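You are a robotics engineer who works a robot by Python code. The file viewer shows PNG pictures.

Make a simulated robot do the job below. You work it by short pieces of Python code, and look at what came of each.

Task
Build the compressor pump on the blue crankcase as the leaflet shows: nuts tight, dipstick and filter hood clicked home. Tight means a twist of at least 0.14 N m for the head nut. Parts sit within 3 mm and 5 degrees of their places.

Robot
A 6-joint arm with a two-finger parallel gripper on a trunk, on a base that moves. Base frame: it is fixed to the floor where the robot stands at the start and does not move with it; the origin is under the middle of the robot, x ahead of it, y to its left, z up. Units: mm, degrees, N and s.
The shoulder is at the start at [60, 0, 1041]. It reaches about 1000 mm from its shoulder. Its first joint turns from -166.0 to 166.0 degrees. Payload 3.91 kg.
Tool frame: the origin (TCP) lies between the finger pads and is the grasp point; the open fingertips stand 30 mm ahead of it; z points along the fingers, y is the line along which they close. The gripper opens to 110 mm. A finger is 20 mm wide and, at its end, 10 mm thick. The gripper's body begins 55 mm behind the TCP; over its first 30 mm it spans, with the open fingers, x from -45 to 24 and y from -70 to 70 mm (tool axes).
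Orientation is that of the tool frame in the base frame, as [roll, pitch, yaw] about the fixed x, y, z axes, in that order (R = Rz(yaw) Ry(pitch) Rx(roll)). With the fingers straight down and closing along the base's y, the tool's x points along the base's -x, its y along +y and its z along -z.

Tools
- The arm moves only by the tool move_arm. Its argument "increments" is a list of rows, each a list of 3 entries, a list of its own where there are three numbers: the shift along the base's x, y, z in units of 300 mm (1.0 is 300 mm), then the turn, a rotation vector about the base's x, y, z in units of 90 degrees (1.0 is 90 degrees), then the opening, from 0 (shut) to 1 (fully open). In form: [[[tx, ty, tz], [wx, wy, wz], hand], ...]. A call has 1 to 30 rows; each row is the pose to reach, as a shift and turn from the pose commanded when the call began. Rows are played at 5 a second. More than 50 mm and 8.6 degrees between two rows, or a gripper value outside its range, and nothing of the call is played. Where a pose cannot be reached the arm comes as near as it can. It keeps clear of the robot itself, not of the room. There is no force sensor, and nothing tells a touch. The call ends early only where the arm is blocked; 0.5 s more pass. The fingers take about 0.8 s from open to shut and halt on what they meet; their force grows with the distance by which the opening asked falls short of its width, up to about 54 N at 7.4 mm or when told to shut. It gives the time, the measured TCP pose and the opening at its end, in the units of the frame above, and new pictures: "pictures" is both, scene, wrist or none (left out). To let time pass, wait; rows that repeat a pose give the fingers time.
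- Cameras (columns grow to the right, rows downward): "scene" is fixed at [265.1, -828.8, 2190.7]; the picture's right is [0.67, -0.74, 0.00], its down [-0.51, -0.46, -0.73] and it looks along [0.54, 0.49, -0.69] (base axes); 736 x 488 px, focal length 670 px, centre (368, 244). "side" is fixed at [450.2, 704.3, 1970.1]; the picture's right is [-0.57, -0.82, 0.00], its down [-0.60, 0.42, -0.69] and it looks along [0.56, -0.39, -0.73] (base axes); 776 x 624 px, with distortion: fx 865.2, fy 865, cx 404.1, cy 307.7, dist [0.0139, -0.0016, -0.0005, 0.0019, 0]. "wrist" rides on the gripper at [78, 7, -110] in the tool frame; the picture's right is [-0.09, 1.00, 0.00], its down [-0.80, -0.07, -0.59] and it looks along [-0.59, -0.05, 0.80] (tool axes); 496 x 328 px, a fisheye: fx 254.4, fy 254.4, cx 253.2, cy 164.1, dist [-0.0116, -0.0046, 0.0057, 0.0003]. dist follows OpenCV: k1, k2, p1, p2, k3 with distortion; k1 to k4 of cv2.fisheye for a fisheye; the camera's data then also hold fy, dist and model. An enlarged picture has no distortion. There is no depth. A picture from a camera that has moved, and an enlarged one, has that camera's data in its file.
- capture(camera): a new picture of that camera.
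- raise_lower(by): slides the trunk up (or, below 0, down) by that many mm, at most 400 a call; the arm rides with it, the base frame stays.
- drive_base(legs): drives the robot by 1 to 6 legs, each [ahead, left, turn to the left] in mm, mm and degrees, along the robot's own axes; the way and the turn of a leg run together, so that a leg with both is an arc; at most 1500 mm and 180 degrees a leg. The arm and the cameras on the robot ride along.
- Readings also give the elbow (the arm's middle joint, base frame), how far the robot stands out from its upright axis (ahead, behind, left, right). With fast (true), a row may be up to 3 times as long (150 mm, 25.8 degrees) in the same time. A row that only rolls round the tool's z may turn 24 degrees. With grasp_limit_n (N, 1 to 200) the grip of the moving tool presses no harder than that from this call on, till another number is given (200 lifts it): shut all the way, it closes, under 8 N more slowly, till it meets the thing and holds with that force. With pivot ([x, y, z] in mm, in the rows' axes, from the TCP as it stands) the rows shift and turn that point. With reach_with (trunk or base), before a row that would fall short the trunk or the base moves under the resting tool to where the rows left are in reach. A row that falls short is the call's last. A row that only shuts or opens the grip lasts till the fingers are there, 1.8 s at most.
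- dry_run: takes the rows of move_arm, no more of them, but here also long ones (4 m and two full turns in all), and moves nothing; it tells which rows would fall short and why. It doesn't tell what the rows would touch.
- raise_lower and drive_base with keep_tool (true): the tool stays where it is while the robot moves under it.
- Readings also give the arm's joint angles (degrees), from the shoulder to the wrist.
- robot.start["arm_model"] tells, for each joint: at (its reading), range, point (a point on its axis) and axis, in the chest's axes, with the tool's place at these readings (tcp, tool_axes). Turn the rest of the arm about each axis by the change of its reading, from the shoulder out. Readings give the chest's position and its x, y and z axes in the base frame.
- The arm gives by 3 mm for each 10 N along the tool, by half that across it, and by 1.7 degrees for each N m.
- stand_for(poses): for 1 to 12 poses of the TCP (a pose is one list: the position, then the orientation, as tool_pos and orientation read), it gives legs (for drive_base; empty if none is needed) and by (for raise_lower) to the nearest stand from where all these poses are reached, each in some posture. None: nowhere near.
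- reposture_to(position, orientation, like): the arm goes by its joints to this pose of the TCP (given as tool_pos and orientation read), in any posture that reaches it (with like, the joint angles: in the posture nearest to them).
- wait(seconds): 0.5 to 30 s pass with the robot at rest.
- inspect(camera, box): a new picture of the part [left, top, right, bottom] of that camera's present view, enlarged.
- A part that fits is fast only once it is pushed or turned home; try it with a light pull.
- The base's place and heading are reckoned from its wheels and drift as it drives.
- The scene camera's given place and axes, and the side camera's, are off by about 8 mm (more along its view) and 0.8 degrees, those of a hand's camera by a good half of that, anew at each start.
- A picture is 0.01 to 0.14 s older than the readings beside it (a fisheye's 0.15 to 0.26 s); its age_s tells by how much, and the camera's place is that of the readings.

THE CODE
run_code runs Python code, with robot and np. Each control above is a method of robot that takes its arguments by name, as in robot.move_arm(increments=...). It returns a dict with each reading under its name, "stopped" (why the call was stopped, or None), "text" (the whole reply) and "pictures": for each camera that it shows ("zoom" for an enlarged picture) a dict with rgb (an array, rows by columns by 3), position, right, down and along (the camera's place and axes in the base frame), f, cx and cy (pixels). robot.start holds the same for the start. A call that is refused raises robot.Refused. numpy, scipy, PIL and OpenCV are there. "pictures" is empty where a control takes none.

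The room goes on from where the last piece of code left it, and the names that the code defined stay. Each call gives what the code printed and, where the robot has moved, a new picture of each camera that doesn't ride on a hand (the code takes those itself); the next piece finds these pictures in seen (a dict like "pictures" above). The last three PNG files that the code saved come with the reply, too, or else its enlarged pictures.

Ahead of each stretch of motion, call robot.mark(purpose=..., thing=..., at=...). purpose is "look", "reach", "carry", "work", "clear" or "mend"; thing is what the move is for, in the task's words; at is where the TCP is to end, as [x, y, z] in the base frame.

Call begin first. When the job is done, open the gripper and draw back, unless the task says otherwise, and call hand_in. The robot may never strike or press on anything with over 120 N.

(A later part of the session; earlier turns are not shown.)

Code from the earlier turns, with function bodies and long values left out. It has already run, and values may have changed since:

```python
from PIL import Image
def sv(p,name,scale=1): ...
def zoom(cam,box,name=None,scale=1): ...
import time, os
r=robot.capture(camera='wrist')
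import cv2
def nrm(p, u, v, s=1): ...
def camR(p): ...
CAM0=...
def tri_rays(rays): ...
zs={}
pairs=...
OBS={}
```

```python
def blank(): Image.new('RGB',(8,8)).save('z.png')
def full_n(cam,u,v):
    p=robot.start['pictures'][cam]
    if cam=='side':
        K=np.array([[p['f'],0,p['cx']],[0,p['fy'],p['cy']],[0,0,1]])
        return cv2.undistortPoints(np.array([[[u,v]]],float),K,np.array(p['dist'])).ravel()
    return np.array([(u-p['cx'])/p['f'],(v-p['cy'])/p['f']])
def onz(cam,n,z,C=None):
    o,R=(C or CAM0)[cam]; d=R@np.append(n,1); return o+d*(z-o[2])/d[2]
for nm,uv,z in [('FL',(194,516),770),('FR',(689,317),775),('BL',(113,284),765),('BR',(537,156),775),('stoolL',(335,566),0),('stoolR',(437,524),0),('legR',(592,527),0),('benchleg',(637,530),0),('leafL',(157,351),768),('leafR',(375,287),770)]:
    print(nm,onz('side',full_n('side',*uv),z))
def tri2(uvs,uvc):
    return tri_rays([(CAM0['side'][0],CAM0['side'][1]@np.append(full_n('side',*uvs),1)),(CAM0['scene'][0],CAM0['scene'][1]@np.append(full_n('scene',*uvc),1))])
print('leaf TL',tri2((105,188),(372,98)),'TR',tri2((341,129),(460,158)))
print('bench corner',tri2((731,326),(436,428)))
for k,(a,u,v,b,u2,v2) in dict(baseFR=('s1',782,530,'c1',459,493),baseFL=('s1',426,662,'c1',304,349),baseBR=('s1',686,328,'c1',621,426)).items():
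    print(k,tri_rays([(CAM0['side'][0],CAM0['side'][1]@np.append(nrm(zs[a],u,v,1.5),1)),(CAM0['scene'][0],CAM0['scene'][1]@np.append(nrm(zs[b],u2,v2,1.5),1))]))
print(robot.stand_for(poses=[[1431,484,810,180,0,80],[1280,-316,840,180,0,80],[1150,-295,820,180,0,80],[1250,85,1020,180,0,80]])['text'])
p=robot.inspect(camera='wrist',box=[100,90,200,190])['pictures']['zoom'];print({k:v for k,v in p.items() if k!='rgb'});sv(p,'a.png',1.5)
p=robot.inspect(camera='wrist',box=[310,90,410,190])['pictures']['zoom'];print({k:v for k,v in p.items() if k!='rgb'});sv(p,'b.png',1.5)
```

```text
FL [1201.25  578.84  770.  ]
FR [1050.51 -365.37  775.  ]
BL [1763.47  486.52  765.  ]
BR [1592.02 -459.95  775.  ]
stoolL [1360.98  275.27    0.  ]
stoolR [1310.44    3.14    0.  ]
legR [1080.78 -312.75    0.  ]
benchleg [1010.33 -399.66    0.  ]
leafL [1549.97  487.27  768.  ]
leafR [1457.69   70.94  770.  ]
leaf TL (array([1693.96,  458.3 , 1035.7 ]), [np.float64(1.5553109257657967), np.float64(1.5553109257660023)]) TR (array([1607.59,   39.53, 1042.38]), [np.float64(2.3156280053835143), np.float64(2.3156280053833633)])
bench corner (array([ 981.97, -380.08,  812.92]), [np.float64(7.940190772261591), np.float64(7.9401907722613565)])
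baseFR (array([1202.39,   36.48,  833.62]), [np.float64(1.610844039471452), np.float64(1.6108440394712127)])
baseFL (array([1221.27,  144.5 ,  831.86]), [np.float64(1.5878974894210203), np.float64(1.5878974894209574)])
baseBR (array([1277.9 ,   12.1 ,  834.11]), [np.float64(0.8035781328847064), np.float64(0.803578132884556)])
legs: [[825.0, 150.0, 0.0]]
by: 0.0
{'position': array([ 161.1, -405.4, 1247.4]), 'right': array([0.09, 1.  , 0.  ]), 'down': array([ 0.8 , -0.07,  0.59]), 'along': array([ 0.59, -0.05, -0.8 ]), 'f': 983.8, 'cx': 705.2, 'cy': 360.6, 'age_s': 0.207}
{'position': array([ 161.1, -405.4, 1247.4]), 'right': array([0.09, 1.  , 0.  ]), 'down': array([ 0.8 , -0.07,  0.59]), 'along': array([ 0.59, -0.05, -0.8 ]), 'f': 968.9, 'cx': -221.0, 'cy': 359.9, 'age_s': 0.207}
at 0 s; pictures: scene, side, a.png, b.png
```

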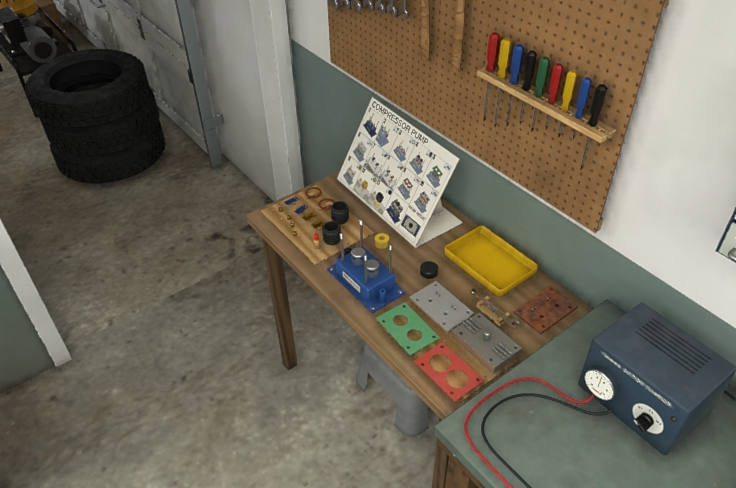

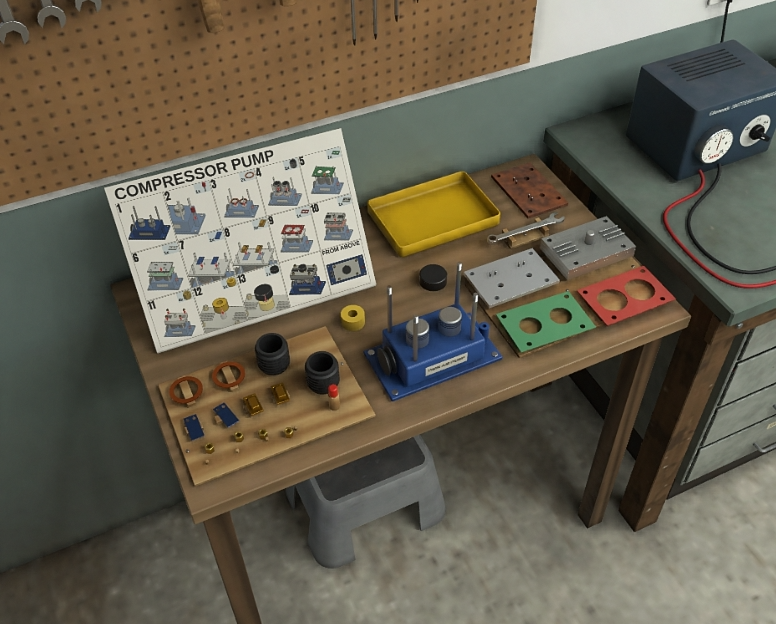

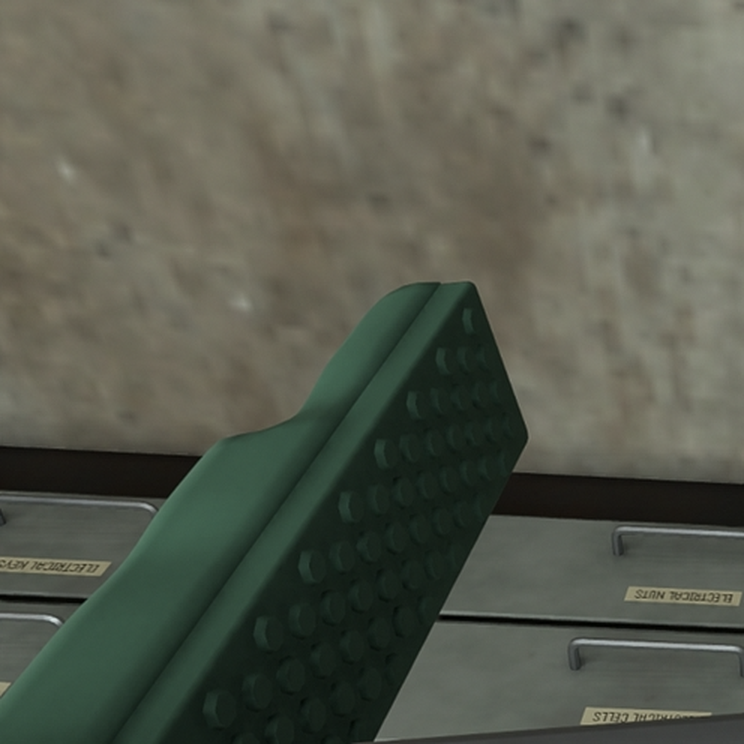

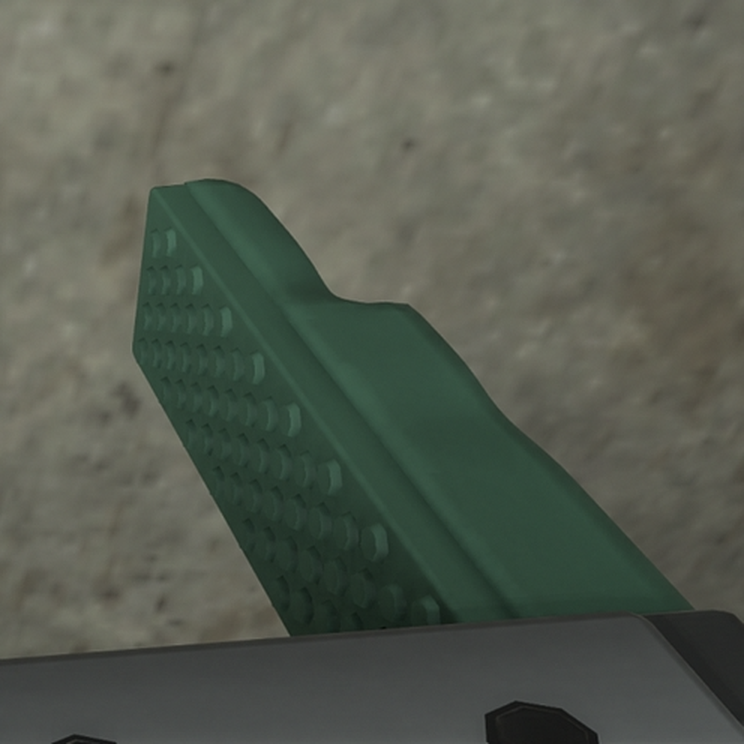

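```python
FT0={'L':[nrm(dict(f=983.8,cx=705.2,cy=360.6),471,282,1.5),nrm(dict(f=983.8,cx=705.2,cy=360.6),528,438,1.5)],
     'R':[nrm(dict(f=968.9,cx=-221.0,cy=359.9),151,187,1.5),nrm(dict(f=968.9,cx=-221.0,cy=359.9),133,350,1.5)]}
w0=robot.start['pictures']['wrist']
robot.mark(purpose='reach',thing='dipstick',at=[988,-242,1139])
r=robot.drive_base(legs=[[750,170,0]])
print(r['text'])
```

```text
t: 4.2
tool_pos: [982.3, -245.6, 1139.3]
orientation: [179.9, 0.0, -179.6]
grip_width: 109.9
joint angles: [58.3, 19.9, 0.0, 81.1, 0.0, 79.1, -58.3]
elbow: [855.6, 81.1, 1464.8]
trunk travel left (down, up): [-456.0, 84.0]
robot x, y, heading: [739.9, 164.4, 0.2]
stands out: [343.0, 280.0, 280.0, 483.0]
chest position: [743.3, 165.5, 1041.7]
chest axes: [[1.0, 0.0059, 0.0002], [-0.0059, 1.0, 0.0012], [-0.0001, -0.0012, 1.0]]
at 4 s; pictures: scene, side
```

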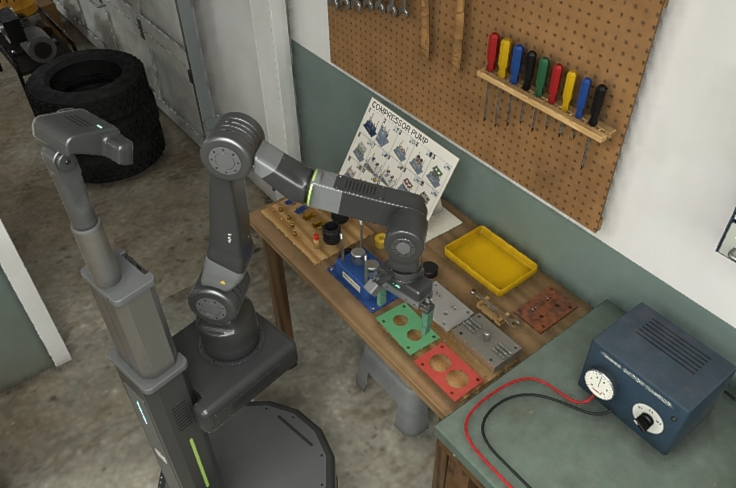

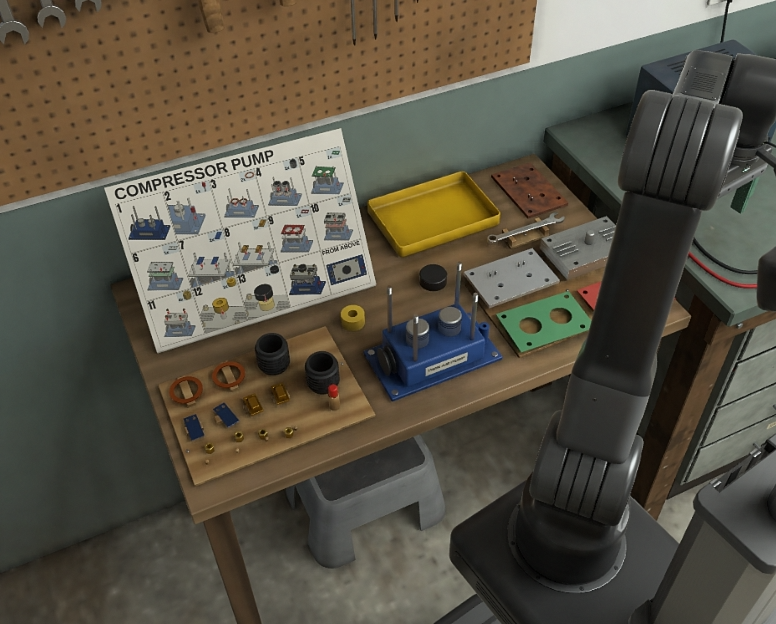

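```python
lib=r'''
import numpy as np, cv2, pickle, time
from PIL import Image, ImageDraw
from scipy.spatial.transform import Rotation as Rot, Slerp
from scipy.optimize import least_squares
from scipy import ndimage as ndi
def rv(v): return Rot.from_rotvec(v).as_matrix()
def Rz(a): return Rot.from_euler('z',a,degrees=True).as_matrix()
def Ry(a): return Rot.from_euler('y',a,degrees=True).as_matrix()
def Rx(a): return Rot.from_euler('x',a,degrees=True).as_matrix()
def toolR(yaw,lean=0):
    # yaw: heading of the camera side (tool x); lean>0: body leans to the camera side
    return Rz(yaw)@Ry(lean)@Rx(180)
class View:
    def __init__(s,cam,p):
        s.cam=cam; s.rgb=np.asarray(p['rgb']).astype(np.uint8); s.f=float(p['f']); s.cx=float(p['cx']); s.cy=float(p['cy'])
        s.o0=np.array(p['position'],float); s.R0=camR(p); s.sid=len(STATES)-1; s.h,s.w=s.rgb.shape[:2]; s.fix=None
    def pose(s):
        if s.fix is not None: return s.fix
        if s.cam!='wrist': return CAL[s.cam]
        if s.sid in WPOSE: return WPOSE[s.sid]
        dt,dR=CAL['wrist']
        return s.o0+s.R0@dt, s.R0@dR
    def proj(s,X):
        o,R=s.pose(); Y=(np.atleast_2d(X)-o)@R
        return np.c_[Y[:,0]/Y[:,2]*s.f+s.cx,Y[:,1]/Y[:,2]*s.f+s.cy]
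    def n(s,uv,sc=1):
        uv=(np.asarray(uv,float)+0.5)/sc-0.5
        return (uv-[s.cx,s.cy])/s.f
    def ray(s,uv,sc=1):
        o,R=s.pose(); return o,R@np.append(s.n(uv,sc),1)
    def onz(s,uv,z,sc=1):
        o,d=s.ray(uv,sc); return o+d*(z-o[2])/d[2]
    def fl(s,sig=0.8):
        if getattr(s,'_sig',None)!=sig:
            s._fl=cv2.GaussianBlur(s.rgb.astype(np.float32),(0,0),sig); s._sig=sig
        return s._fl
def campose(cam):
    if cam!='wrist': return CAL[cam]
    sid=len(STATES)-1
    if sid in WPOSE: return WPOSE[sid]
    st=STATES[sid]
    if 'wo' not in st:
        p=robot.capture(camera='wrist')['pictures']['wrist']; st['wo']=np.array(p['position'],float); st['wR']=camR(p); st['wimg']=np.asarray(p['rgb']).astype(np.uint8)
    dt,dR=CAL['wrist']; return st['wo']+st['wR']@dt, st['wR']@dR
SIZE={'scene':(736,488),'side':(776,624),'wrist':(496,328)}
def fullpx(cam,X):
    o,R=campose(cam); Y=(np.atleast_2d(X)-o)@R; p=robot.start['pictures'][cam]
    if cam=='wrist':
        rr=np.hypot(Y[:,0],Y[:,1]); th=np.arctan2(rr,Y[:,2]); k=p['dist']; td=th*(1+k[0]*th**2+k[1]*th**4+k[2]*th**6+k[3]*th**8)
        return np.c_[Y[:,0]/rr*td*p['f']+p['cx'],Y[:,1]/rr*td*p['f']+p['cy']]
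    return np.c_[Y[:,0]/Y[:,2]*p['f']+p['cx'],Y[:,1]/Y[:,2]*p['f']+p['cy']]
def grab(cam,box):
    W,H=SIZE[cam]; b=[float(x) for x in box]
    w,h=min(b[2]-b[0],W),min(b[3]-b[1],H); l=min(max(b[0],0),W-w); t=min(max(b[1],0),H-h)
    return View(cam,robot.inspect(camera=cam,box=[int(round(l)),int(round(t)),int(round(l+w)),int(round(t+h))])['pictures']['zoom'])
def look(cam,X,zoomf=6):
    u,v=fullpx(cam,X)[0]; W,H=SIZE[cam]
    return grab(cam,[u-W/zoomf/2,v-H/zoomf/2,u+W/zoomf/2,v+H/zoomf/2])
def circ(c,r,n=48,a0=0,a1=360,R=None):
    a=np.radians(np.linspace(a0,a1,n,endpoint=(a1-a0)<360)); P=np.c_[r*np.cos(a),r*np.sin(a),0*a]
    if R is not None: P=P@R.T
    return P+np.asarray(c,float)
def draw(v,curves=(),pts=(),sc=1.5,crop=None,gamma=1.0):
    a=v.rgb if gamma==1 else (255*(v.rgb/255.)**gamma).astype(np.uint8)
    x0=y0=0
    if crop is not None:
        x0,y0,x1,y1=[int(q) for q in crop]; im=Image.fromarray(a).crop((x0,y0,x1,y1))
    else: im=Image.fromarray(a)
    im=im.resize((int(im.width*sc),int(im.height*sc)),Image.BICUBIC); d=ImageDraw.Draw(im)
    T=lambda uv:(np.atleast_2d(uv)-[x0,y0]+0.5)*sc-0.5
    cols=[(0,255,255),(255,0,255),(255,255,0),(0,255,0),(255,128,0)]
    for i,c in enumerate(curves):
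        c=np.atleast_2d(c); q=T(v.proj(c) if c.shape[1]==3 else c)
        for x,y in q: d.point((round(x),round(y)),fill=cols[i%5]); d.point((round(x)+1,round(y)),fill=cols[i%5])
    for c in pts:
        c=np.atleast_2d(c)
        for x,y in T(v.proj(c) if c.shape[1]==3 else c):
            d.line((x-4,y,x+4,y),fill=(0,255,0)); d.line((x,y-4,x,y+4),fill=(0,255,0))
    return im
def around(v,X,half,sc=3,**k):
    u,w=v.proj(X)[0]; return draw(v,crop=(u-half,w-half,u+half,w+half),sc=sc,**k)
def sheet(ims,name='a.png',cols=None,labels=None):
    cols=cols or len(ims); w=max(i.width for i in ims); h=max(i.height for i in ims); rows=-(-len(ims)//cols)
    S=Image.new('RGB',(w*cols,h*rows))
    for i,im in enumerate(ims):
        S.paste(im,((i%cols)*w,(i//cols)*h))
        if labels: ImageDraw.Draw(S).text(((i%cols)*w+2,(i//cols)*h+2),str(labels[i]),fill=(255,255,0))
    S.save(name)
def edges(v,P,T=None,rng=5,sig=0.8,pol=0,wts=None,near=0.0,minq=1.5):
    """P: 3D model points, T: 3D points a little further along the curve. Finds the edge along the normal."""
    uv=v.proj(P); t=v.proj(T)-uv; t/=np.linalg.norm(t,axis=1)[:,None]; nn=np.c_[-t[:,1],t[:,0]]
    ss=np.arange(-rng-1,rng+1.01,0.25); img=v.fl(sig); prof=0
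    for k in (-1,0,1):
        Q=uv[:,None,:]+ss[None,:,None]*nn[:,None,:]+k*t[:,None,:]
        prof=prof+cv2.remap(img,Q[...,0].astype(np.float32),Q[...,1].astype(np.float32),cv2.INTER_CUBIC,borderMode=cv2.BORDER_REPLICATE)/3
    g=(prof[:,4:]-prof[:,:-4]); s2=ss[2:-2]
    if wts is not None: m=g@np.asarray(wts,float); m=m*pol if pol else np.abs(m)
    elif pol: m=g.mean(2)*pol
    else: m=np.linalg.norm(g,axis=2)/1.732
    sc=m*(np.exp(-0.5*(s2/near)**2) if near else 1)
    i=np.clip(sc.argmax(1),1,len(s2)-2); ar=np.arange(len(i)); a,b,c=m[ar,i-1],m[ar,i],m[ar,i+1]
    den=a-2*b+c; off=np.where(den<-1e-6,0.5*(a-c)/np.where(den<-1e-6,den,-1),0); off=np.clip(off,-1,1)
    d=s2[i]+off*0.25; E=uv+d[:,None]*nn
    ok=(b>minq)&(np.abs(d)<rng)&(E[:,0]>2)&(E[:,1]>2)&(E[:,0]<v.w-3)&(E[:,1]<v.h-3)
    return E,nn,ok,b
def fit(model,x0,rngs=(8,4,2.5),prior=None,fs=0.5,**kw):
    """model(x)-> list of (view,P,T[,kw])"""
    x=np.array(x0,float)
    for rg in rngs:
        ob=[edges(m[0],m[1],m[2],**{**kw,'rng':rg,**(m[3] if len(m)>3 else {})}) for m in model(x)]
        def res(y):
            r=[(((m[0].proj(m[1])-E)*nn).sum(1))[ok] for m,(E,nn,ok,b) in zip(model(y),ob)]
            if prior: r.append(np.atleast_1d(prior(y)))
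            return np.concatenate(r)
        s=least_squares(res,x,loss='cauchy',f_scale=max(fs,rg/5),x_scale=1.0,diff_step=None,jac='3-point'); x=s.x
    r=res(x); return x,dict(n=len(r),med=float(np.median(np.abs(r))),inl=float((np.abs(r)<1).mean()),ob=ob)
def C(v,c,r,n=48,a0=0,a1=360,R=None,**k):
    return (v,circ(c,r,n,a0,a1,R),circ(c,r,n,a0+1,a1+1,R),k)
def L(v,A,B,n=20,t0=0.05,t1=0.95,**k):
    A=np.asarray(A,float);B=np.asarray(B,float);t=np.linspace(t0,t1,n)[:,None]
    return (v,A+t*(B-A),A+(t+0.01)*(B-A),k)
def SIL(v,A,B,r,n=12,sides=(1,-1),**k):
    A=np.asarray(A,float);B=np.asarray(B,float);ax=(B-A)/np.linalg.norm(B-A);d=v.pose()[0]-(A+B)/2;d=d-ax*(d@ax);D=np.linalg.norm(d);d/=D
    e=np.cross(ax,d); s=r/D; out=[]
    for q in sides:
        off=r*(s*d+q*np.sqrt(1-s*s)*e); out.append(L(v,A+off,B+off,n,0,1,**k) if q>0 else L(v,B+off,A+off,n,0,1,**k))
    return out
def curves_of(ms,v): return [m[1] for m in ms if m[0] is v]
def note_state(r,cmd=None):
    STATES.append(dict(t=r['t'],p=np.array(r['tool_pos'],float),R=Rot.from_euler('xyz',r['orientation'],degrees=True).as_matrix(),g=r['grip_width'],q=r['joint angles'],chest=r['chest position'],cmd=cmd))
'''
open('lib.py','w').write(lib); exec(lib)
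STATES=[]; WPOSE={}
CAL={'scene':CAM0['scene'],'side':CAM0['side'],'wrist':(np.zeros(3),np.eye(3))}
note_state(r)
campose('wrist'); print(STATES[-1]['wo'],STATES[-1]['wR'])
np.set_printoptions(precision=4)
print(STATES[-1]['R'].T@STATES[-1]['wR'], STATES[-1]['R'].T@(STATES[-1]['wo']-STATES[-1]['p']))
R00=Rot.from_euler('xyz',robot.start['orientation'],degrees=True).as_matrix()
print(R00.T@camR(w0),R00.T@(w0['position']-np.array(robot.start['tool_pos'])))
np.set_printoptions(precision=2)
vg=look('scene',[982,-246,1200],4); vg2=look('side',[982,-246,1150],5)
sheet([draw(vg,sc=1.3),draw(vg2,sc=1)],'a.png')
vd=look('side',[1256,289,810]);vd2=look('scene',[1256,289,810])
sheet([around(vd,[1256,289,805],130,2.5),around(vd2,[1256,289,805],130,2.5)],'b.png')
print(vd.f,vd2.f)
```

```text
[ 904.5 -238.5 1249.4] [[ 0.08  0.8   0.59]
 [ 1.   -0.07 -0.05]
 [ 0.    0.59 -0.8 ]]
[[-0.0902 -0.8011 -0.5918]
 [ 0.9959 -0.0732 -0.0526]
 [-0.0012 -0.5941  0.8044]] [  77.7485    7.8351 -110.0865]
[[-0.0902 -0.8015 -0.5912]
 [ 0.9959 -0.0723 -0.0539]
 [ 0.0005 -0.5937  0.8047]] [  76.5877    7.322  -107.8874]
5201.4 4011.4
at 4 s; pictures: a.png, b.png
```

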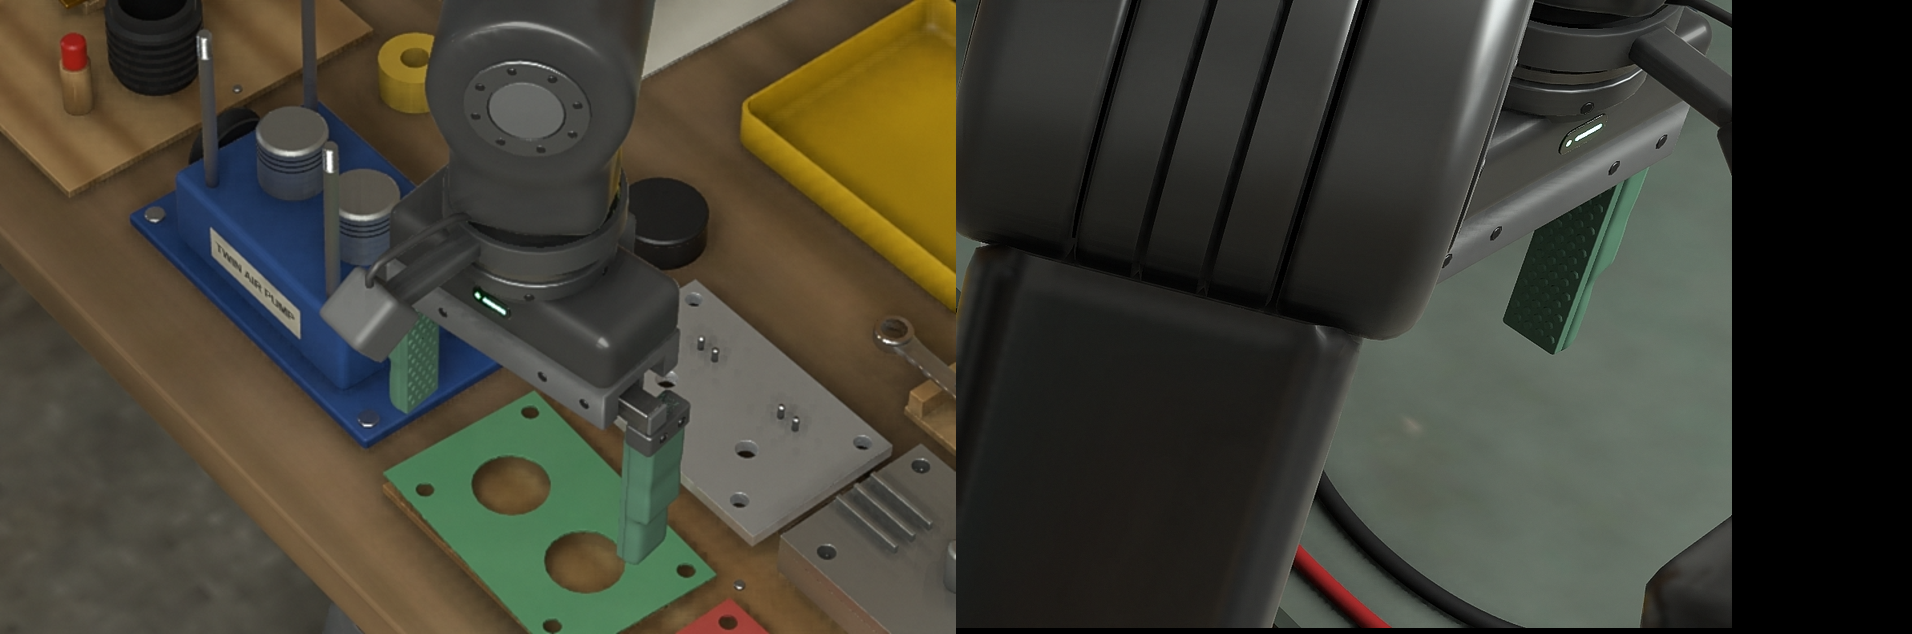

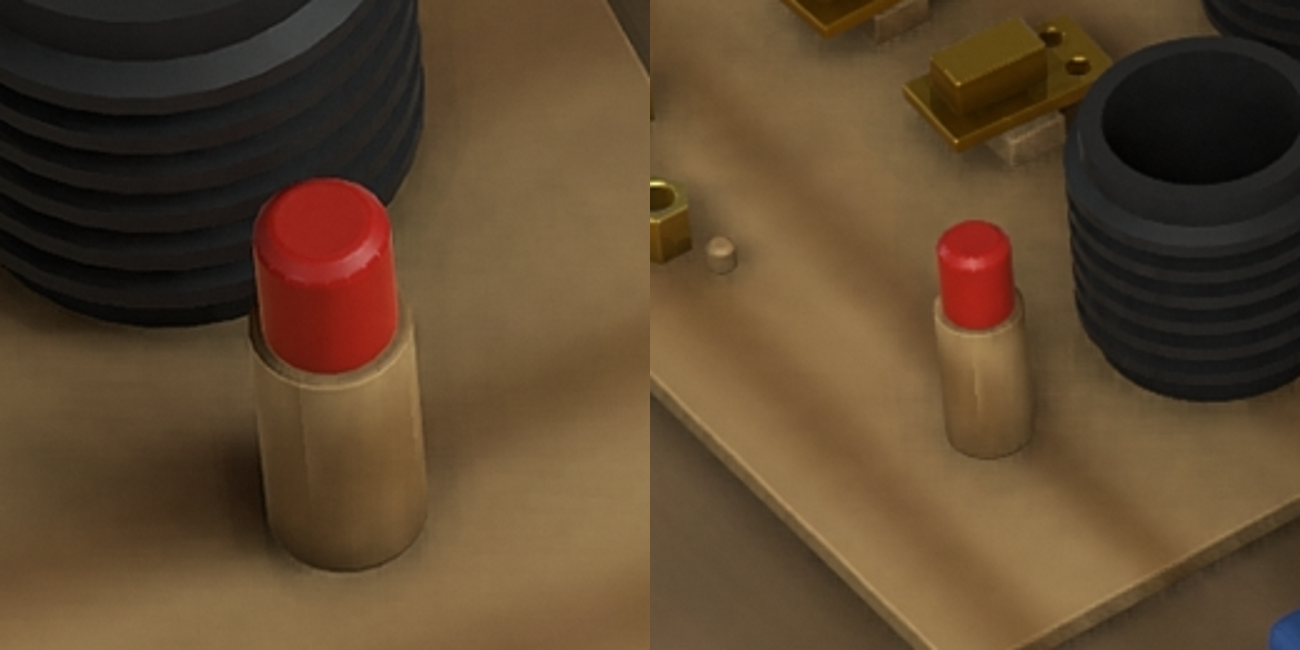

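```python
P0={}
for k in OBS:
    P0[k]=tri_rays([(CAM0[c][0],CAM0[c][1]@np.append(OBS[k][c],1)) for c in ('side','scene')])[0]
t0=time.time()
REF={}
for nm,X in dict(L1=[1420,450,780],L2=[1350,480,780],L3=[1290,450,780],L4=[1330,380,780],L5=[1400,330,805],L6=[1290,280,805],filt=[1405,156,790],K1=[1250,140,830],K2=[1230,30,830],K3=[1260,144,930],K4=[1240,25,930],hood=[1404,-29,790]).items():
    for c in ('side','scene'): REF[nm,c]=look(c,X)
for nm,X in dict(G1=[1200,-70,793],G2=[1175,-185,793],V1=[1320,-88,798],V2=[1300,-205,798]).items():
    REF[nm,'side']=look('side',X)
for k in zs: REF[k]=View('side' if k[0]=='s' else 'scene',zs[k])
print(time.time()-t0)
st=STATES[-1]
def tp(st,x,y,z): return st['p']+st['R']@np.array([x,y,z],float)
FV={}
FV[0,'scene','L']=look('scene',tp(st,0,-55,25)); FV[0,'scene','R']=look('scene',tp(st,0,55,25)); FV[0,'side','L']=look('side',tp(st,0,-55,25))
def fcorn(st,s): return np.array([tp(st,x,s*y,30) for x in(10,-10) for y in (st['g']/2,st['g']/2+10)])
sheet([around(FV[0,c,f],tp(st,0,s*58,25),100,3,pts=[fcorn(st,s)]) for c,f,s in [('scene','L',-1),('scene','R',1),('side','L',-1)]],'a.png')
```

```text
23.393136024475098
at 4 s; pictures: a.png
```

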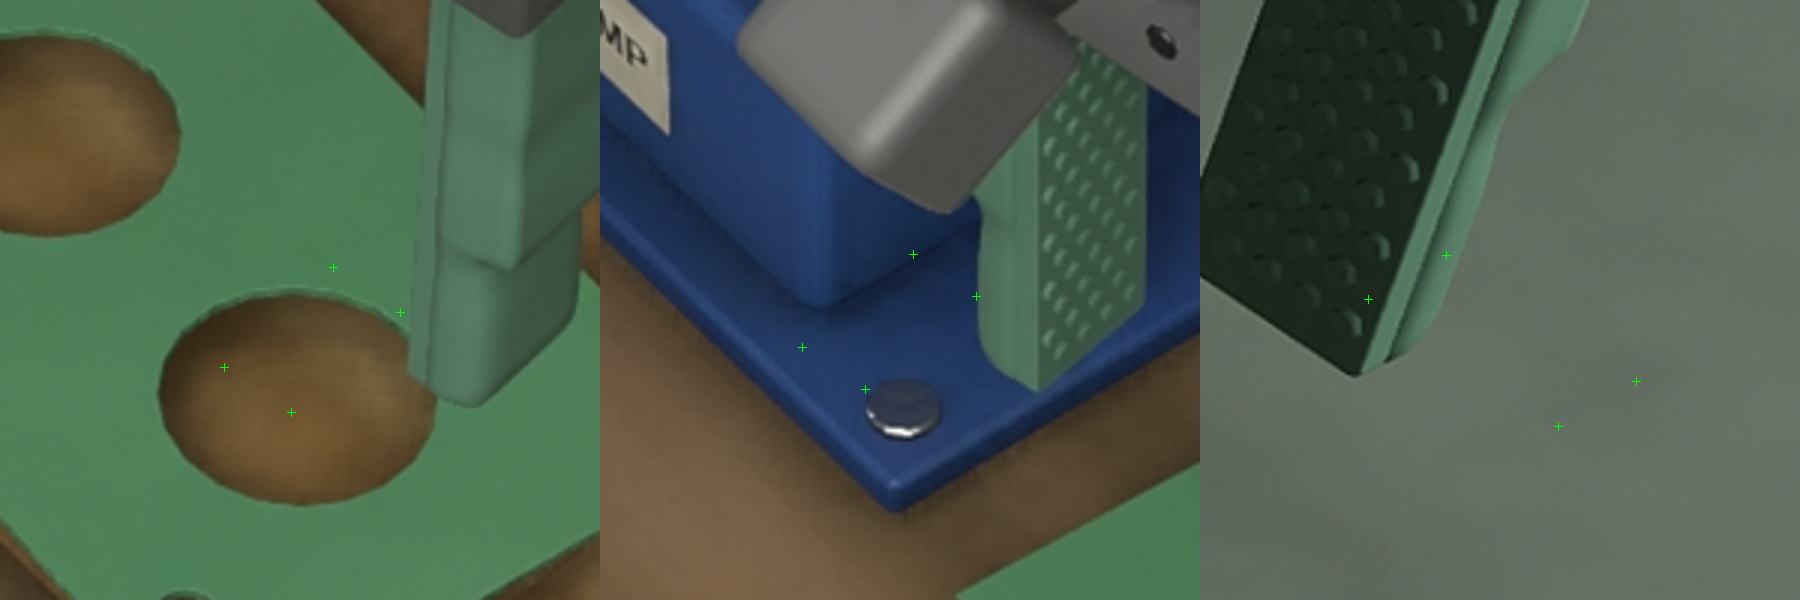

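```python
lib2=r'''
TILES=[]
def tiles(items,name='a.png',cols=None):
    """items: (view,X,half,sc,dict)"""
    global TILES,TW,TH,TC
    ims=[];TILES=[]
    for it in items:
        v,X,half,sc=it[:4];k=it[4] if len(it)>4 else {}
        u,w=v.proj(X)[0] if len(X)==3 else X
        x0,y0=int(u-half),int(w-half)
        ims.append(draw(v,crop=(x0,y0,x0+2*half,y0+2*half),sc=sc,**k));TILES.append((v,x0,y0,sc))
    TC=cols or len(ims);TW=max(i.width for i in ims);TH=max(i.height for i in ims)
    sheet(ims,name,TC)
def pick(x,y):
    v,x0,y0,sc=TILES[int(y//TH)*TC+int(x//TW)]
    return v,np.array([(x%TW+0.5)/sc-0.5+x0,(y%TH+0.5)/sc-0.5+y0])
def tp(st,x,y,z): return st['p']+st['R']@np.array([x,y,z],float)
def best_view(cam,X,pool=None):
    b=None
    for v in (pool or REF.values()):
        if v.cam!=cam: continue
        u,w=v.proj(X)[0]
        if 25<u<v.w-25 and 25<w<v.h-25 and (b is None or v.f>b.f+50): b=v
    return b
'''
open('lib.py','a').write(lib2); exec(lib2)
tiles([(FV[0,c,f],tp(st,0,s*58,25),100,3) for c,f,s in [('scene','L',-1),('scene','R',1),('side','L',-1)]],'z.png')
FOBS=[]  # (view, uv, tool point)
for (x,y),T in [((408,374),(10,-55,30)),((1038,392),(10,55,30)),((1146,305),(-10,55,30)),((1355,377),(10,-55,30))]:
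    v,uv=pick(x,y); FOBS.append((v,uv,np.array(T,float)))
# refine circles
RAD={k:5.2 for k in P0 if k[0] in 'grvh' and k[1] in 'BF'}
RAD.update(bFL=5.5,bFR=5.5,dip=3.7,filt=8.3,ring1=30,ring2=30,cyl1=21,cyl2=21)
POB={}  # name -> list of (view,uv)
items=[]
for k,r0 in RAD.items():
    POB[k]=[]
    for c in ('side','scene'):
        X=onz(c,OBS[k][c],P0[k][2])
        pool=[v for kk,v in REF.items() if not (c=='scene' and kk[0] in('K2','K4','hood'))]
        v=best_view(c,X,pool)
        m=lambda x:[C(v,[x[0],x[1],X[2]],x[2],40)]
        x,info=fit(m,[X[0],X[1],r0],rngs=(3,2,1.5))
        POB[k].append((v,v.proj([x[0],x[1],X[2]])[0]))
        print(k,c,int(v.f),x-[X[0],X[1],0],round(info['med'],2),round(info['inl'],2),end=' | ')
        h=int(r0*v.f/1700*1.4)+3
        items.append((v,X,h,55/h,dict(curves=[circ([x[0],x[1],X[2]],x[2],16)])))
    print()
tiles(items,'a.png',12)
```

```text
gBL side 5211 [-0.15  0.4   4.91] 0.08 0.97 | gBL scene 2974 [-0.07  0.28  4.6 ] 0.12 0.9 | 
gBR side 5174 [-0.12 -0.17  4.92] 0.07 1.0 | gBR scene 2242 [0.13 0.26 4.45] 0.1 1.0 | 
gFL side 5174 [0.25 0.29 4.9 ] 0.08 0.97 | gFL scene 2242 [-0.39 -0.07  4.52] 0.09 1.0 | 
gFR side 5181 [0.14 0.03 4.92] 0.05 1.0 | gFR scene 2242 [ 0.11 -0.38  4.45] 0.16 1.0 | 
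rBL side 5181 [-0.19  0.08  4.82] 0.07 1.0 | rBL scene 2242 [ 0.29 -0.07  4.41] 0.11 1.0 | 
rBR side 2868 [0.06 0.01 4.76] 0.08 1.0 | rBR scene 2242 [0.01 0.27 4.46] 0.08 1.0 | 
numpy/_core/fromnumeric.py:3860: RuntimeWarning: Mean of empty slice.
  return _methods._mean(a, axis=axis, dtype=dtype,
numpy/_core/_methods.py:144: RuntimeWarning: invalid value encountered in scalar divide
  ret = ret.dtype.type(ret / rcount)
<string>:117: RuntimeWarning: Mean of empty slice.
rFL side 5181 [0.  0.  5.2] nan nan | rFL scene 2242 [-0.24 -0.16  4.41] 0.21 1.0 | 
rFR side 2868 [-0.01  0.27  4.71] 0.08 0.95 | rFR scene 2242 [-0.17  0.16  4.47] 0.09 1.0 | 
vBL side 5211 [-0.64  0.36  4.88] 0.12 1.0 | vBL scene 2974 [-0.72 -0.15  4.58] 0.16 1.0 | 
vBR side 5211 [-0.06 -0.2   4.89] 0.16 1.0 | vBR scene 2242 [-0.87  0.33  4.39] 0.12 1.0 | 
vFL side 5211 [-0.41  0.28  4.88] 0.16 1.0 | vFL scene 2974 [-0.86 -0.31  4.63] 0.2 1.0 | 
vFR side 5181 [-0.15  0.33  4.88] 0.12 1.0 | vFR scene 2242 [-0.45  0.27  4.45] 0.15 1.0 | 
hBL side 5218 [-0.33  0.19  4.88] 0.14 1.0 | hBL scene 2242 [-0.36  0.03  4.62] 0.15 1.0 | 
hBR side 2868 [-0.42  0.29  4.75] 0.13 1.0 | hBR scene 2242 [-0.31 -0.04  4.65] 0.08 1.0 | 
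hFL side 5181 [-0.47  0.34  4.88] 0.14 1.0 | hFL scene 2242 [-0.74 -0.31  4.53] 0.15 1.0 | 
hFR side 2868 [-0.49  0.06  4.75] 0.11 1.0 | hFR scene 2242 [-0.36 -0.18  4.59] 0.14 1.0 | 
bFL side 5204 [-0.54  0.19  5.83] 0.24 0.95 | bFL scene 4011 [-0.45 -0.33  5.84] 0.26 1.0 | 
bFR side 5211 [-0.08  0.08  5.69] 0.26 0.85 | bFR scene 2974 [0.64 0.09 5.94] 0.17 0.92 | 
dip side 5211 [-0.36 -0.03  3.7 ] 0.11 1.0 | dip scene 3989 [ 0.19 -0.49  3.14] 0.28 0.92 | 
filt side 5204 [ 0.21 -0.03  8.97] 0.04 1.0 | filt scene 4011 [-0.06  0.19  8.73] 0.08 0.9 | 
ring1 side 5161 [ 0.07 -0.08 29.43] 0.32 0.9 | ring1 scene 4038 [ 1.48 -2.39 31.73] 0.41 0.83 | 
ring2 side 5161 [-0.02 -0.22 29.38] 0.4 0.88 | ring2 scene 4038 [ 0.  0. 30.] nan nan | 
cyl1 side 5198 [-0.03  0.21 20.83] 0.09 0.97 | cyl1 scene 4038 [ 0.04  0.03 20.27] 0.0 1.0 | 
cyl2 side 5158 [-0.23  0.36 20.8 ] 0.08 0.97 | cyl2 scene 4038 [-1.65 -1.   20.45] 0.18 1.0 |
at 4 s; pictures: z.png, a.png
```

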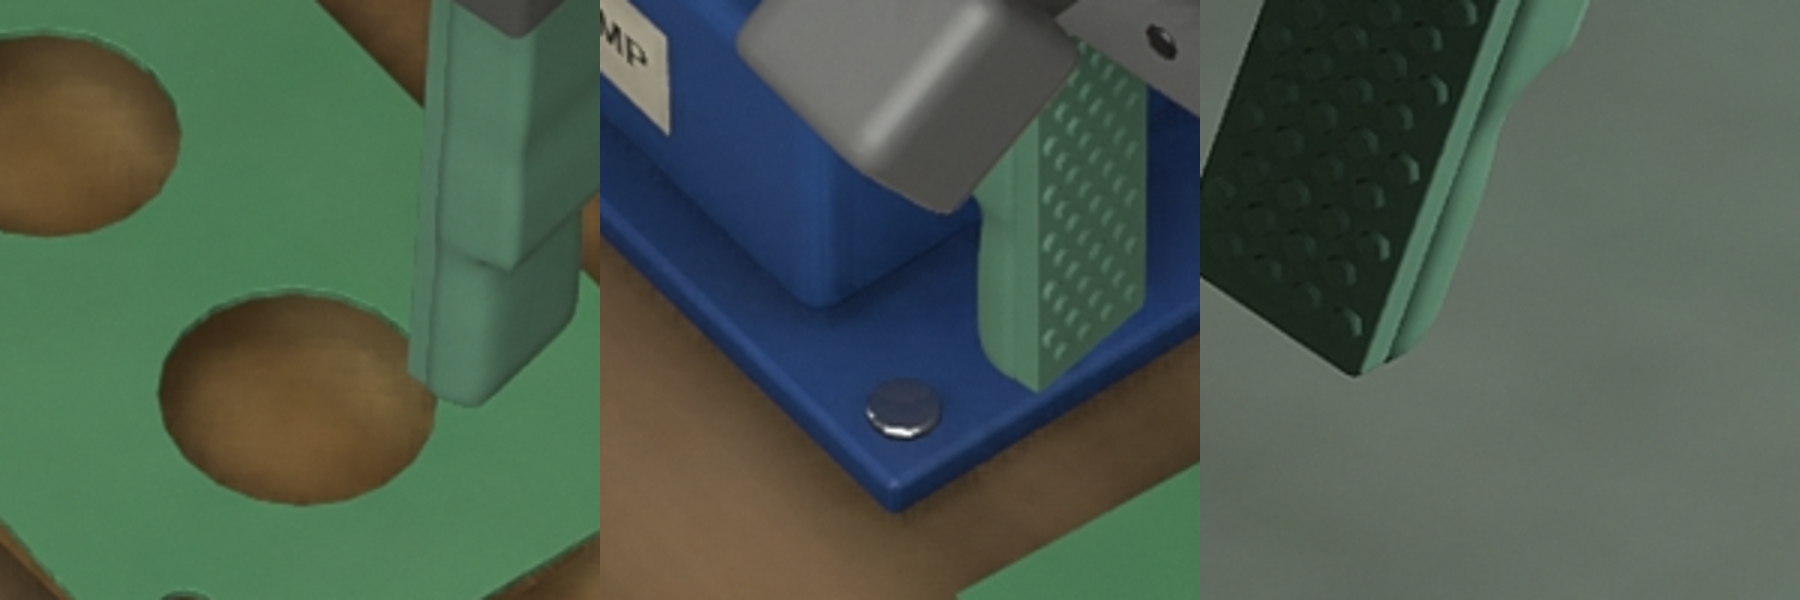

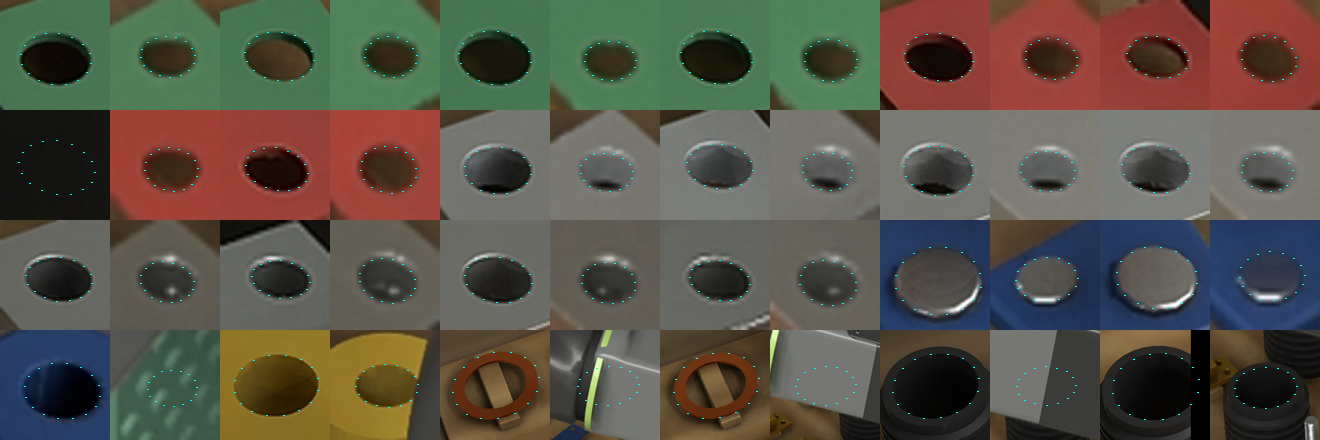

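```python
# observations as (cam, sid, normalised xy, sigma_rad)
PO={}
bad={('rFL','side'),('dip','scene'),('ring1','scene'),('ring2','scene'),('cyl1','scene'),('ring1','side'),('ring2','side'),('cyl2','scene'),('cyl1','side'),('cyl2','side')}
for k in OBS:
    PO[k]=[]
    for c in ('side','scene'):
        got=[(v,uv) for v,uv in POB.get(k,[]) if v.cam==c]
        if got and (k,c) not in bad: PO[k].append((c,0,got[0][0].n(got[0][1]),0.4/3000))
        else: PO[k].append((c,0,OBS[k][c],0.9/3000))
for k,(a,u,v,b,u2,v2) in dict(baseFR=('s1',782,530,'c1',459,493),baseFL=('s1',426,662,'c1',304,349)).items():
    pass
FO=[(v.cam,v.sid,v.n(uv),T,0.8/4000) for v,uv,T in FOBS]
# nominal wrist mount (camera axes in tool frame)
RM0=camR(dict(right=[-0.0902,0.9959,-0.0003],down=[-0.8013,-0.0727,-0.5939],along=[-0.5915,-0.0533,0.8045])); TM0=np.array([78.,7,-110])
WF=[(FT0['L'][0],(10,-55,30)),(FT0['L'][1],(-10,-55,30)),(FT0['R'][0],(10,55,30)),(FT0['R'][1],(-10,55,30))]
LEVEL=[['sBL','sFL','sBR','sFR'],['gBL','gBR','gFL','gFR'],['rBL','rBR','rFL','rFR'],['vBL','vBR','vFL','vFR'],['hBL','hBR','hFL','hFR'],['nut1','nut2','nut3','nut4'],['ring1','ring2'],['cyl1','cyl2'],['pL','pR'],['bFL','bFR'],['nail','nail2']]
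lib3=r'''
def state_prior(st):
    ps=[st['p']];Rs=[st['R']]
    if 'wo' in st:
        R=st['wR']@RM0.T; ps.append(st['wo']-R@TM0); Rs.append(R)
    return np.mean(ps,0),Rot.from_matrix(np.array(Rs)).mean().as_matrix()
def BA(verbose=True,sp=0.7,sr=0.1):
    global MOUNT,PTS,TPOSE
    names=[k for k in PO if len(PO[k])>=2]
    sids=sorted({o[1] for k in names for o in PO[k] if o[0]=='wrist'}|{o[1] for o in FO})
    pri={s:state_prior(STATES[s]) for s in sids}
    def unpack(x):
        c={'side':(CAM0['side'][0]+x[0:3],rv(x[3:6]*1e-3)@CAM0['side'][1]),'scene':(CAM0['scene'][0]+x[6:9],rv(x[9:12]*1e-3)@CAM0['scene'][1])}
        m=(TM0+x[12:15],rv(x[15:18]*1e-3)@RM0); T={}
        for i,s in enumerate(sids):
            y=x[18+6*i:24+6*i]; T[s]=(pri[s][0]+y[:3],rv(y[3:]*1e-3)@pri[s][1])
        X=x[18+6*len(sids):].reshape(-1,3)
        return c,m,T,dict(zip(names,X))
    def res(x,det=False):
        c,m,T,X=unpack(x); r=[];lab=[]
        W={s:(T[s][0]+T[s][1]@m[0],T[s][1]@m[1]) for s in sids}
        def pr(o,R,P,n,sg,l):
            Y=(P-o)@R; r.append((Y[:2]/Y[2]-n)/sg); lab.append(l)
        for k in names:
            for cam,s,n,sg in PO[k]: pr(*(W[s] if cam=='wrist' else c[cam]),X[k],n,sg,(k,cam,s))
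        for cam,s,n,Tp,sg in FO: pr(*c[cam],T[s][0]+T[s][1]@Tp,n,sg,('finger',cam,s,tuple(Tp)))
        for n,Tp in WF: pr(m[0],m[1],np.array(Tp,float),n,0.002,('wfinger',Tp))
        if det: return list(zip(lab,r))
        r+=[x[0:3]/10,x[3:6]/14,x[6:9]/10,x[9:12]/14,x[12:15]/4,x[15:18]/8]
        for i,s in enumerate(sids): r+=[x[18+6*i:21+6*i]/sp,x[21+6*i:24+6*i]/(sr*17.45)]
        for g in LEVEL:
            z=np.array([X[k][2] for k in g if k in X])
            if len(z)>1: r.append((z-z.mean())/0.2)
        return np.concatenate(r)
    X0=[PTS[k] if k in PTS else tri_obs(PO[k]) for k in names]
    x0=np.r_[BAX[:18],np.zeros(6*len(sids)),np.ravel(X0)]
    s=least_squares(res,x0,loss='soft_l1',f_scale=2.0,max_nfev=40,x_scale='jac'); x=s.x; BAX[:18]=x[:18]
    c,m,T,X=unpack(x); CAL.update(c); MOUNT=m; PTS.update(X); TPOSE.update(T)
    CAL['wrist']=(RM0.T@(m[0]-TM0),RM0.T@m[1])
    for q in sids: WPOSE[q]=(T[q][0]+T[q][1]@m[0],T[q][1]@m[1])
    if verbose:
        d=res(x,True); e=np.array([np.linalg.norm(q[1]) for q in d]); print('cost',round(s.cost,1),'median',np.median(e).round(2),'n',len(e))
        print('cams',x[:12]);print('mount',x[12:18])
        for i,q in enumerate(sids): print('state',q,x[18+6*i:24+6*i])
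        print('worst',[(d[i][0],round(e[i],1)) for i in np.argsort(-e)[:6]])
        cov=np.linalg.inv(s.jac.T@s.jac); print('sd',np.sqrt(np.diag(cov))[:18])
def tri_obs(obs):
    rays=[]
    for cam,s,n,sg in obs:
        if cam=='wrist':
            if s in WPOSE: o,R=WPOSE[s]
            else: st=STATES[s]; o,R=st['wo']+st['wR']@CAL['wrist'][0],st['wR']@CAL['wrist'][1]
        else: o,R=CAL[cam]
        rays.append((o,R@np.append(n,1)))
    return tri_rays(rays)[0]
# ---------- motion
def plan(wps,vmax=45,wmax=7.5,acc=14,start=None):
    """wps: dicts p,R,g, r (corner radius, mm), v (mm per row on the leg that leads to it)"""
    p0,R0,g0=start or (CMD['p'],CMD['R'],CMD['g'])
    K=[dict(p=np.array(p0,float),R=R0,g=g0,r=0,v=vmax)]
    for w in wps:
        K.append(dict(p=np.array(w.get('p',K[-1]['p']),float),R=w.get('R',K[-1]['R']),g=w.get('g',K[-1]['g']),r=w.get('r',0),v=w.get('v',vmax)))
    n=len(K); sl=Slerp(np.arange(n),Rot.from_matrix(np.array([k['R'] for k in K])))
    ang=[(Rot.from_matrix(K[i+1]['R']@K[i]['R'].T)).magnitude()*57.3 for i in range(n-1)]
    Ls=[max(np.linalg.norm(K[i+1]['p']-K[i]['p']),ang[i]*2,1e-3) for i in range(n-1)]
    def lin(s):
        i=min(int(s),n-2);t=s-i; return K[i]['p']*(1-t)+K[i+1]['p']*t
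    S=np.concatenate([np.linspace(i,i+1,200,endpoint=False) for i in range(n-1)]+[[n-1]])
    P=np.array([lin(s) for s in S]); S2=S.copy()
    for i in range(1,n-1):
        if K[i]['r']>0:
            a=min(K[i]['r']/Ls[i-1],0.5 if i>1 else 0.9);b=min(K[i]['r']/Ls[i],0.5 if i<n-2 else 0.9)
            A,B=lin(i-a),lin(i+b); m=(S>=i-a)&(S<=i+b)
            t=np.where(S[m]<i,(S[m]-(i-a))/a/2,0.5+(S[m]-i)/b/2)[:,None]
            P[m]=(1-t)**2*A+2*t*(1-t)*K[i]['p']+t**2*B
    RR=sl(S2); G=np.interp(S,np.arange(n),[k['g'] for k in K])
    dp=np.linalg.norm(np.diff(P,axis=0),axis=1); da=(RR[1:]*RR[:-1].inv()).magnitude()*57.3
    ds=np.maximum(np.maximum(dp,da*vmax/wmax),1e-6)
    vl=np.array([K[min(int(s),n-2)+1]['v'] for s in S],float)
    dirs=np.diff(P,axis=0)/np.maximum(dp,1e-9)[:,None]
    turn=np.r_[0,np.linalg.norm(np.diff(dirs,axis=0),axis=1),0]; dd=np.r_[1,(dp[1:]+dp[:-1])/2,1]
    vl=np.minimum(vl,np.maximum(np.sqrt(acc*1.5*np.maximum(dd,1e-6)/np.maximum(turn,1e-9)),4)); vl[0]=vl[-1]=min(2,vl.min())
    for i in range(1,len(vl)): vl[i]=min(vl[i],np.sqrt(vl[i-1]**2+2*acc*ds[i-1]))
    for i in range(len(vl)-2,-1,-1): vl[i]=min(vl[i],np.sqrt(vl[i+1]**2+2*acc*ds[i]))
    T=np.r_[0,np.cumsum(ds/((vl[1:]+vl[:-1])/2))]; N=max(int(np.ceil(T[-1])),1); tt=np.arange(1,N+1)*T[-1]/N
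    ss=np.clip(np.interp(tt,T,S),0,n-1)
    return [(np.array([np.interp(s,S,P[:,j]) for j in range(3)]),sl([s]).as_matrix()[0],float(np.interp(s,S,G))) for s in ss]
def rows_of(poses):
    return [[((p-CMD['p'])/300).tolist(),(Rot.from_matrix(R@CMD['R'].T).as_rotvec()/(np.pi/2)).tolist(),float(np.clip(g/110,0,1))] for p,R,g in poses]
def play(poses,quiet=False,**kw):
    for i in range(0,len(poses),30):
        ch=poses[i:i+30]; r=robot.move_arm(increments=rows_of(ch),**kw)
        CMD.update(p=ch[-1][0].copy(),R=ch[-1][1].copy(),g=ch[-1][2])
        if r['stopped']: print('STOPPED',r['stopped']); print(r['text']); break
    note_state(r,dict(CMD)); st=STATES[-1]
    if not quiet: print('sid',len(STATES)-1,'t',r['t'],'rows',len(poses),'p',st['p'],'p-cmd',st['p']-CMD['p'],'rot',Rot.from_matrix(st['R']@CMD['R'].T).as_rotvec()*57.3,'g',st['g'],'q',st['q'],'chest z',st['chest'][2])
    return r
def go(*wps,tail=(),quiet=False,lim=None,**kw):
    ps=plan(wps,**kw)
    for g in tail: ps.append((ps[-1][0],ps[-1][1],g))
    return play(ps,quiet,**({'grasp_limit_n':lim} if lim else {}))
def dry(*wps,**kw):
    ps=plan(wps,**kw); n=len(ps); idx=sorted(set(np.linspace(0,n-1,min(n,30)).astype(int)))
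    print(n,'rows:',robot.dry_run(increments=rows_of([ps[i] for i in idx]))['text'])
def mark(purpose,thing,at): robot.mark(purpose=purpose,thing=thing,at=[round(float(q),1) for q in at])
'''
open('lib.py','a').write(lib3); exec(lib3)
PTS={};TPOSE={};BAX=np.zeros(18)
BA()
for k in ['sBL','sFL','sBR','sFR','dip','pL','pR','dstick','cyl1','cyl2','nut1','nut4','ring1','ring2','gBL','rFR','bFL']: print(k,PTS[k])
blank()
```

```text
cost 16.8 median 0.26 n 86
cams [ -0.5  -13.44  -2.98   2.31   1.79  -8.01  -1.87   5.61  -7.66  11.33   5.85   2.22]
mount [-4.52  3.93  1.01 -7.24 -5.78  4.66]
state 0 [0.01 0.03 0.05 0.49 0.12 0.04]
worst [(('wfinger', (-10, 55, 30)), np.float64(2.2)), (('finger', 'scene', 0, (np.float64(10.0), np.float64(55.0), np.float64(30.0))), np.float64(2.1)), (('cyl2', 'scene', 0), np.float64(1.3)), (('wfinger', (10, -55, 30)), np.float64(1.3)), (('finger', 'scene', 0, (np.float64(-10.0), np.float64(55.0), np.float64(30.0))), np.float64(1.2)), (('sBR', 'scene', 0), np.float64(1.1))]
sd [4.58 4.95 3.71 2.09 2.54 3.71 4.76 3.72 4.19 2.12 2.5  3.58 1.17 1.47 0.74 7.67 8.18 4.65]
sBL [1265.63  143.02  971.06]
sFL [1189.58  145.    971.07]
sBR [1243.74   16.28  971.03]
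sFR [1172.     39.38  971.06]
dip [1190.37   -3.89  849.63]
pL [1223.1   116.05  897.19]
pR [1212.92   55.68  897.16]
dstick [1221.97  285.88  858.2 ]
cyl1 [1358.43  323.3   863.39]
cyl2 [1274.82  275.1   863.39]
nut1 [1263.17  493.48  819.62]
nut4 [1216.44  376.68  819.65]
ring1 [1389.25  473.83  817.28]
ring2 [1376.63  400.88  817.3 ]
gBL [1207.53  -65.56  820.07]
rFR [1073.6  -330.22  820.23]
bFL [1186.01  188.89  811.6 ]
at 4 s; pictures: z.png
```

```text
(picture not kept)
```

```python
st=STATES[-1]
im=Image.fromarray(st['wimg']).resize((992,656),Image.BICUBIC); d=ImageDraw.Draw(im)
for k in PTS:
    u,v=fullpx('wrist',PTS[k])[0]*2+0.5; d.ellipse((u-2,v-2,u+2,v+2),outline=(0,255,255))
im.save('a.png')
```

```text
at 4 s; pictures: a.png
```

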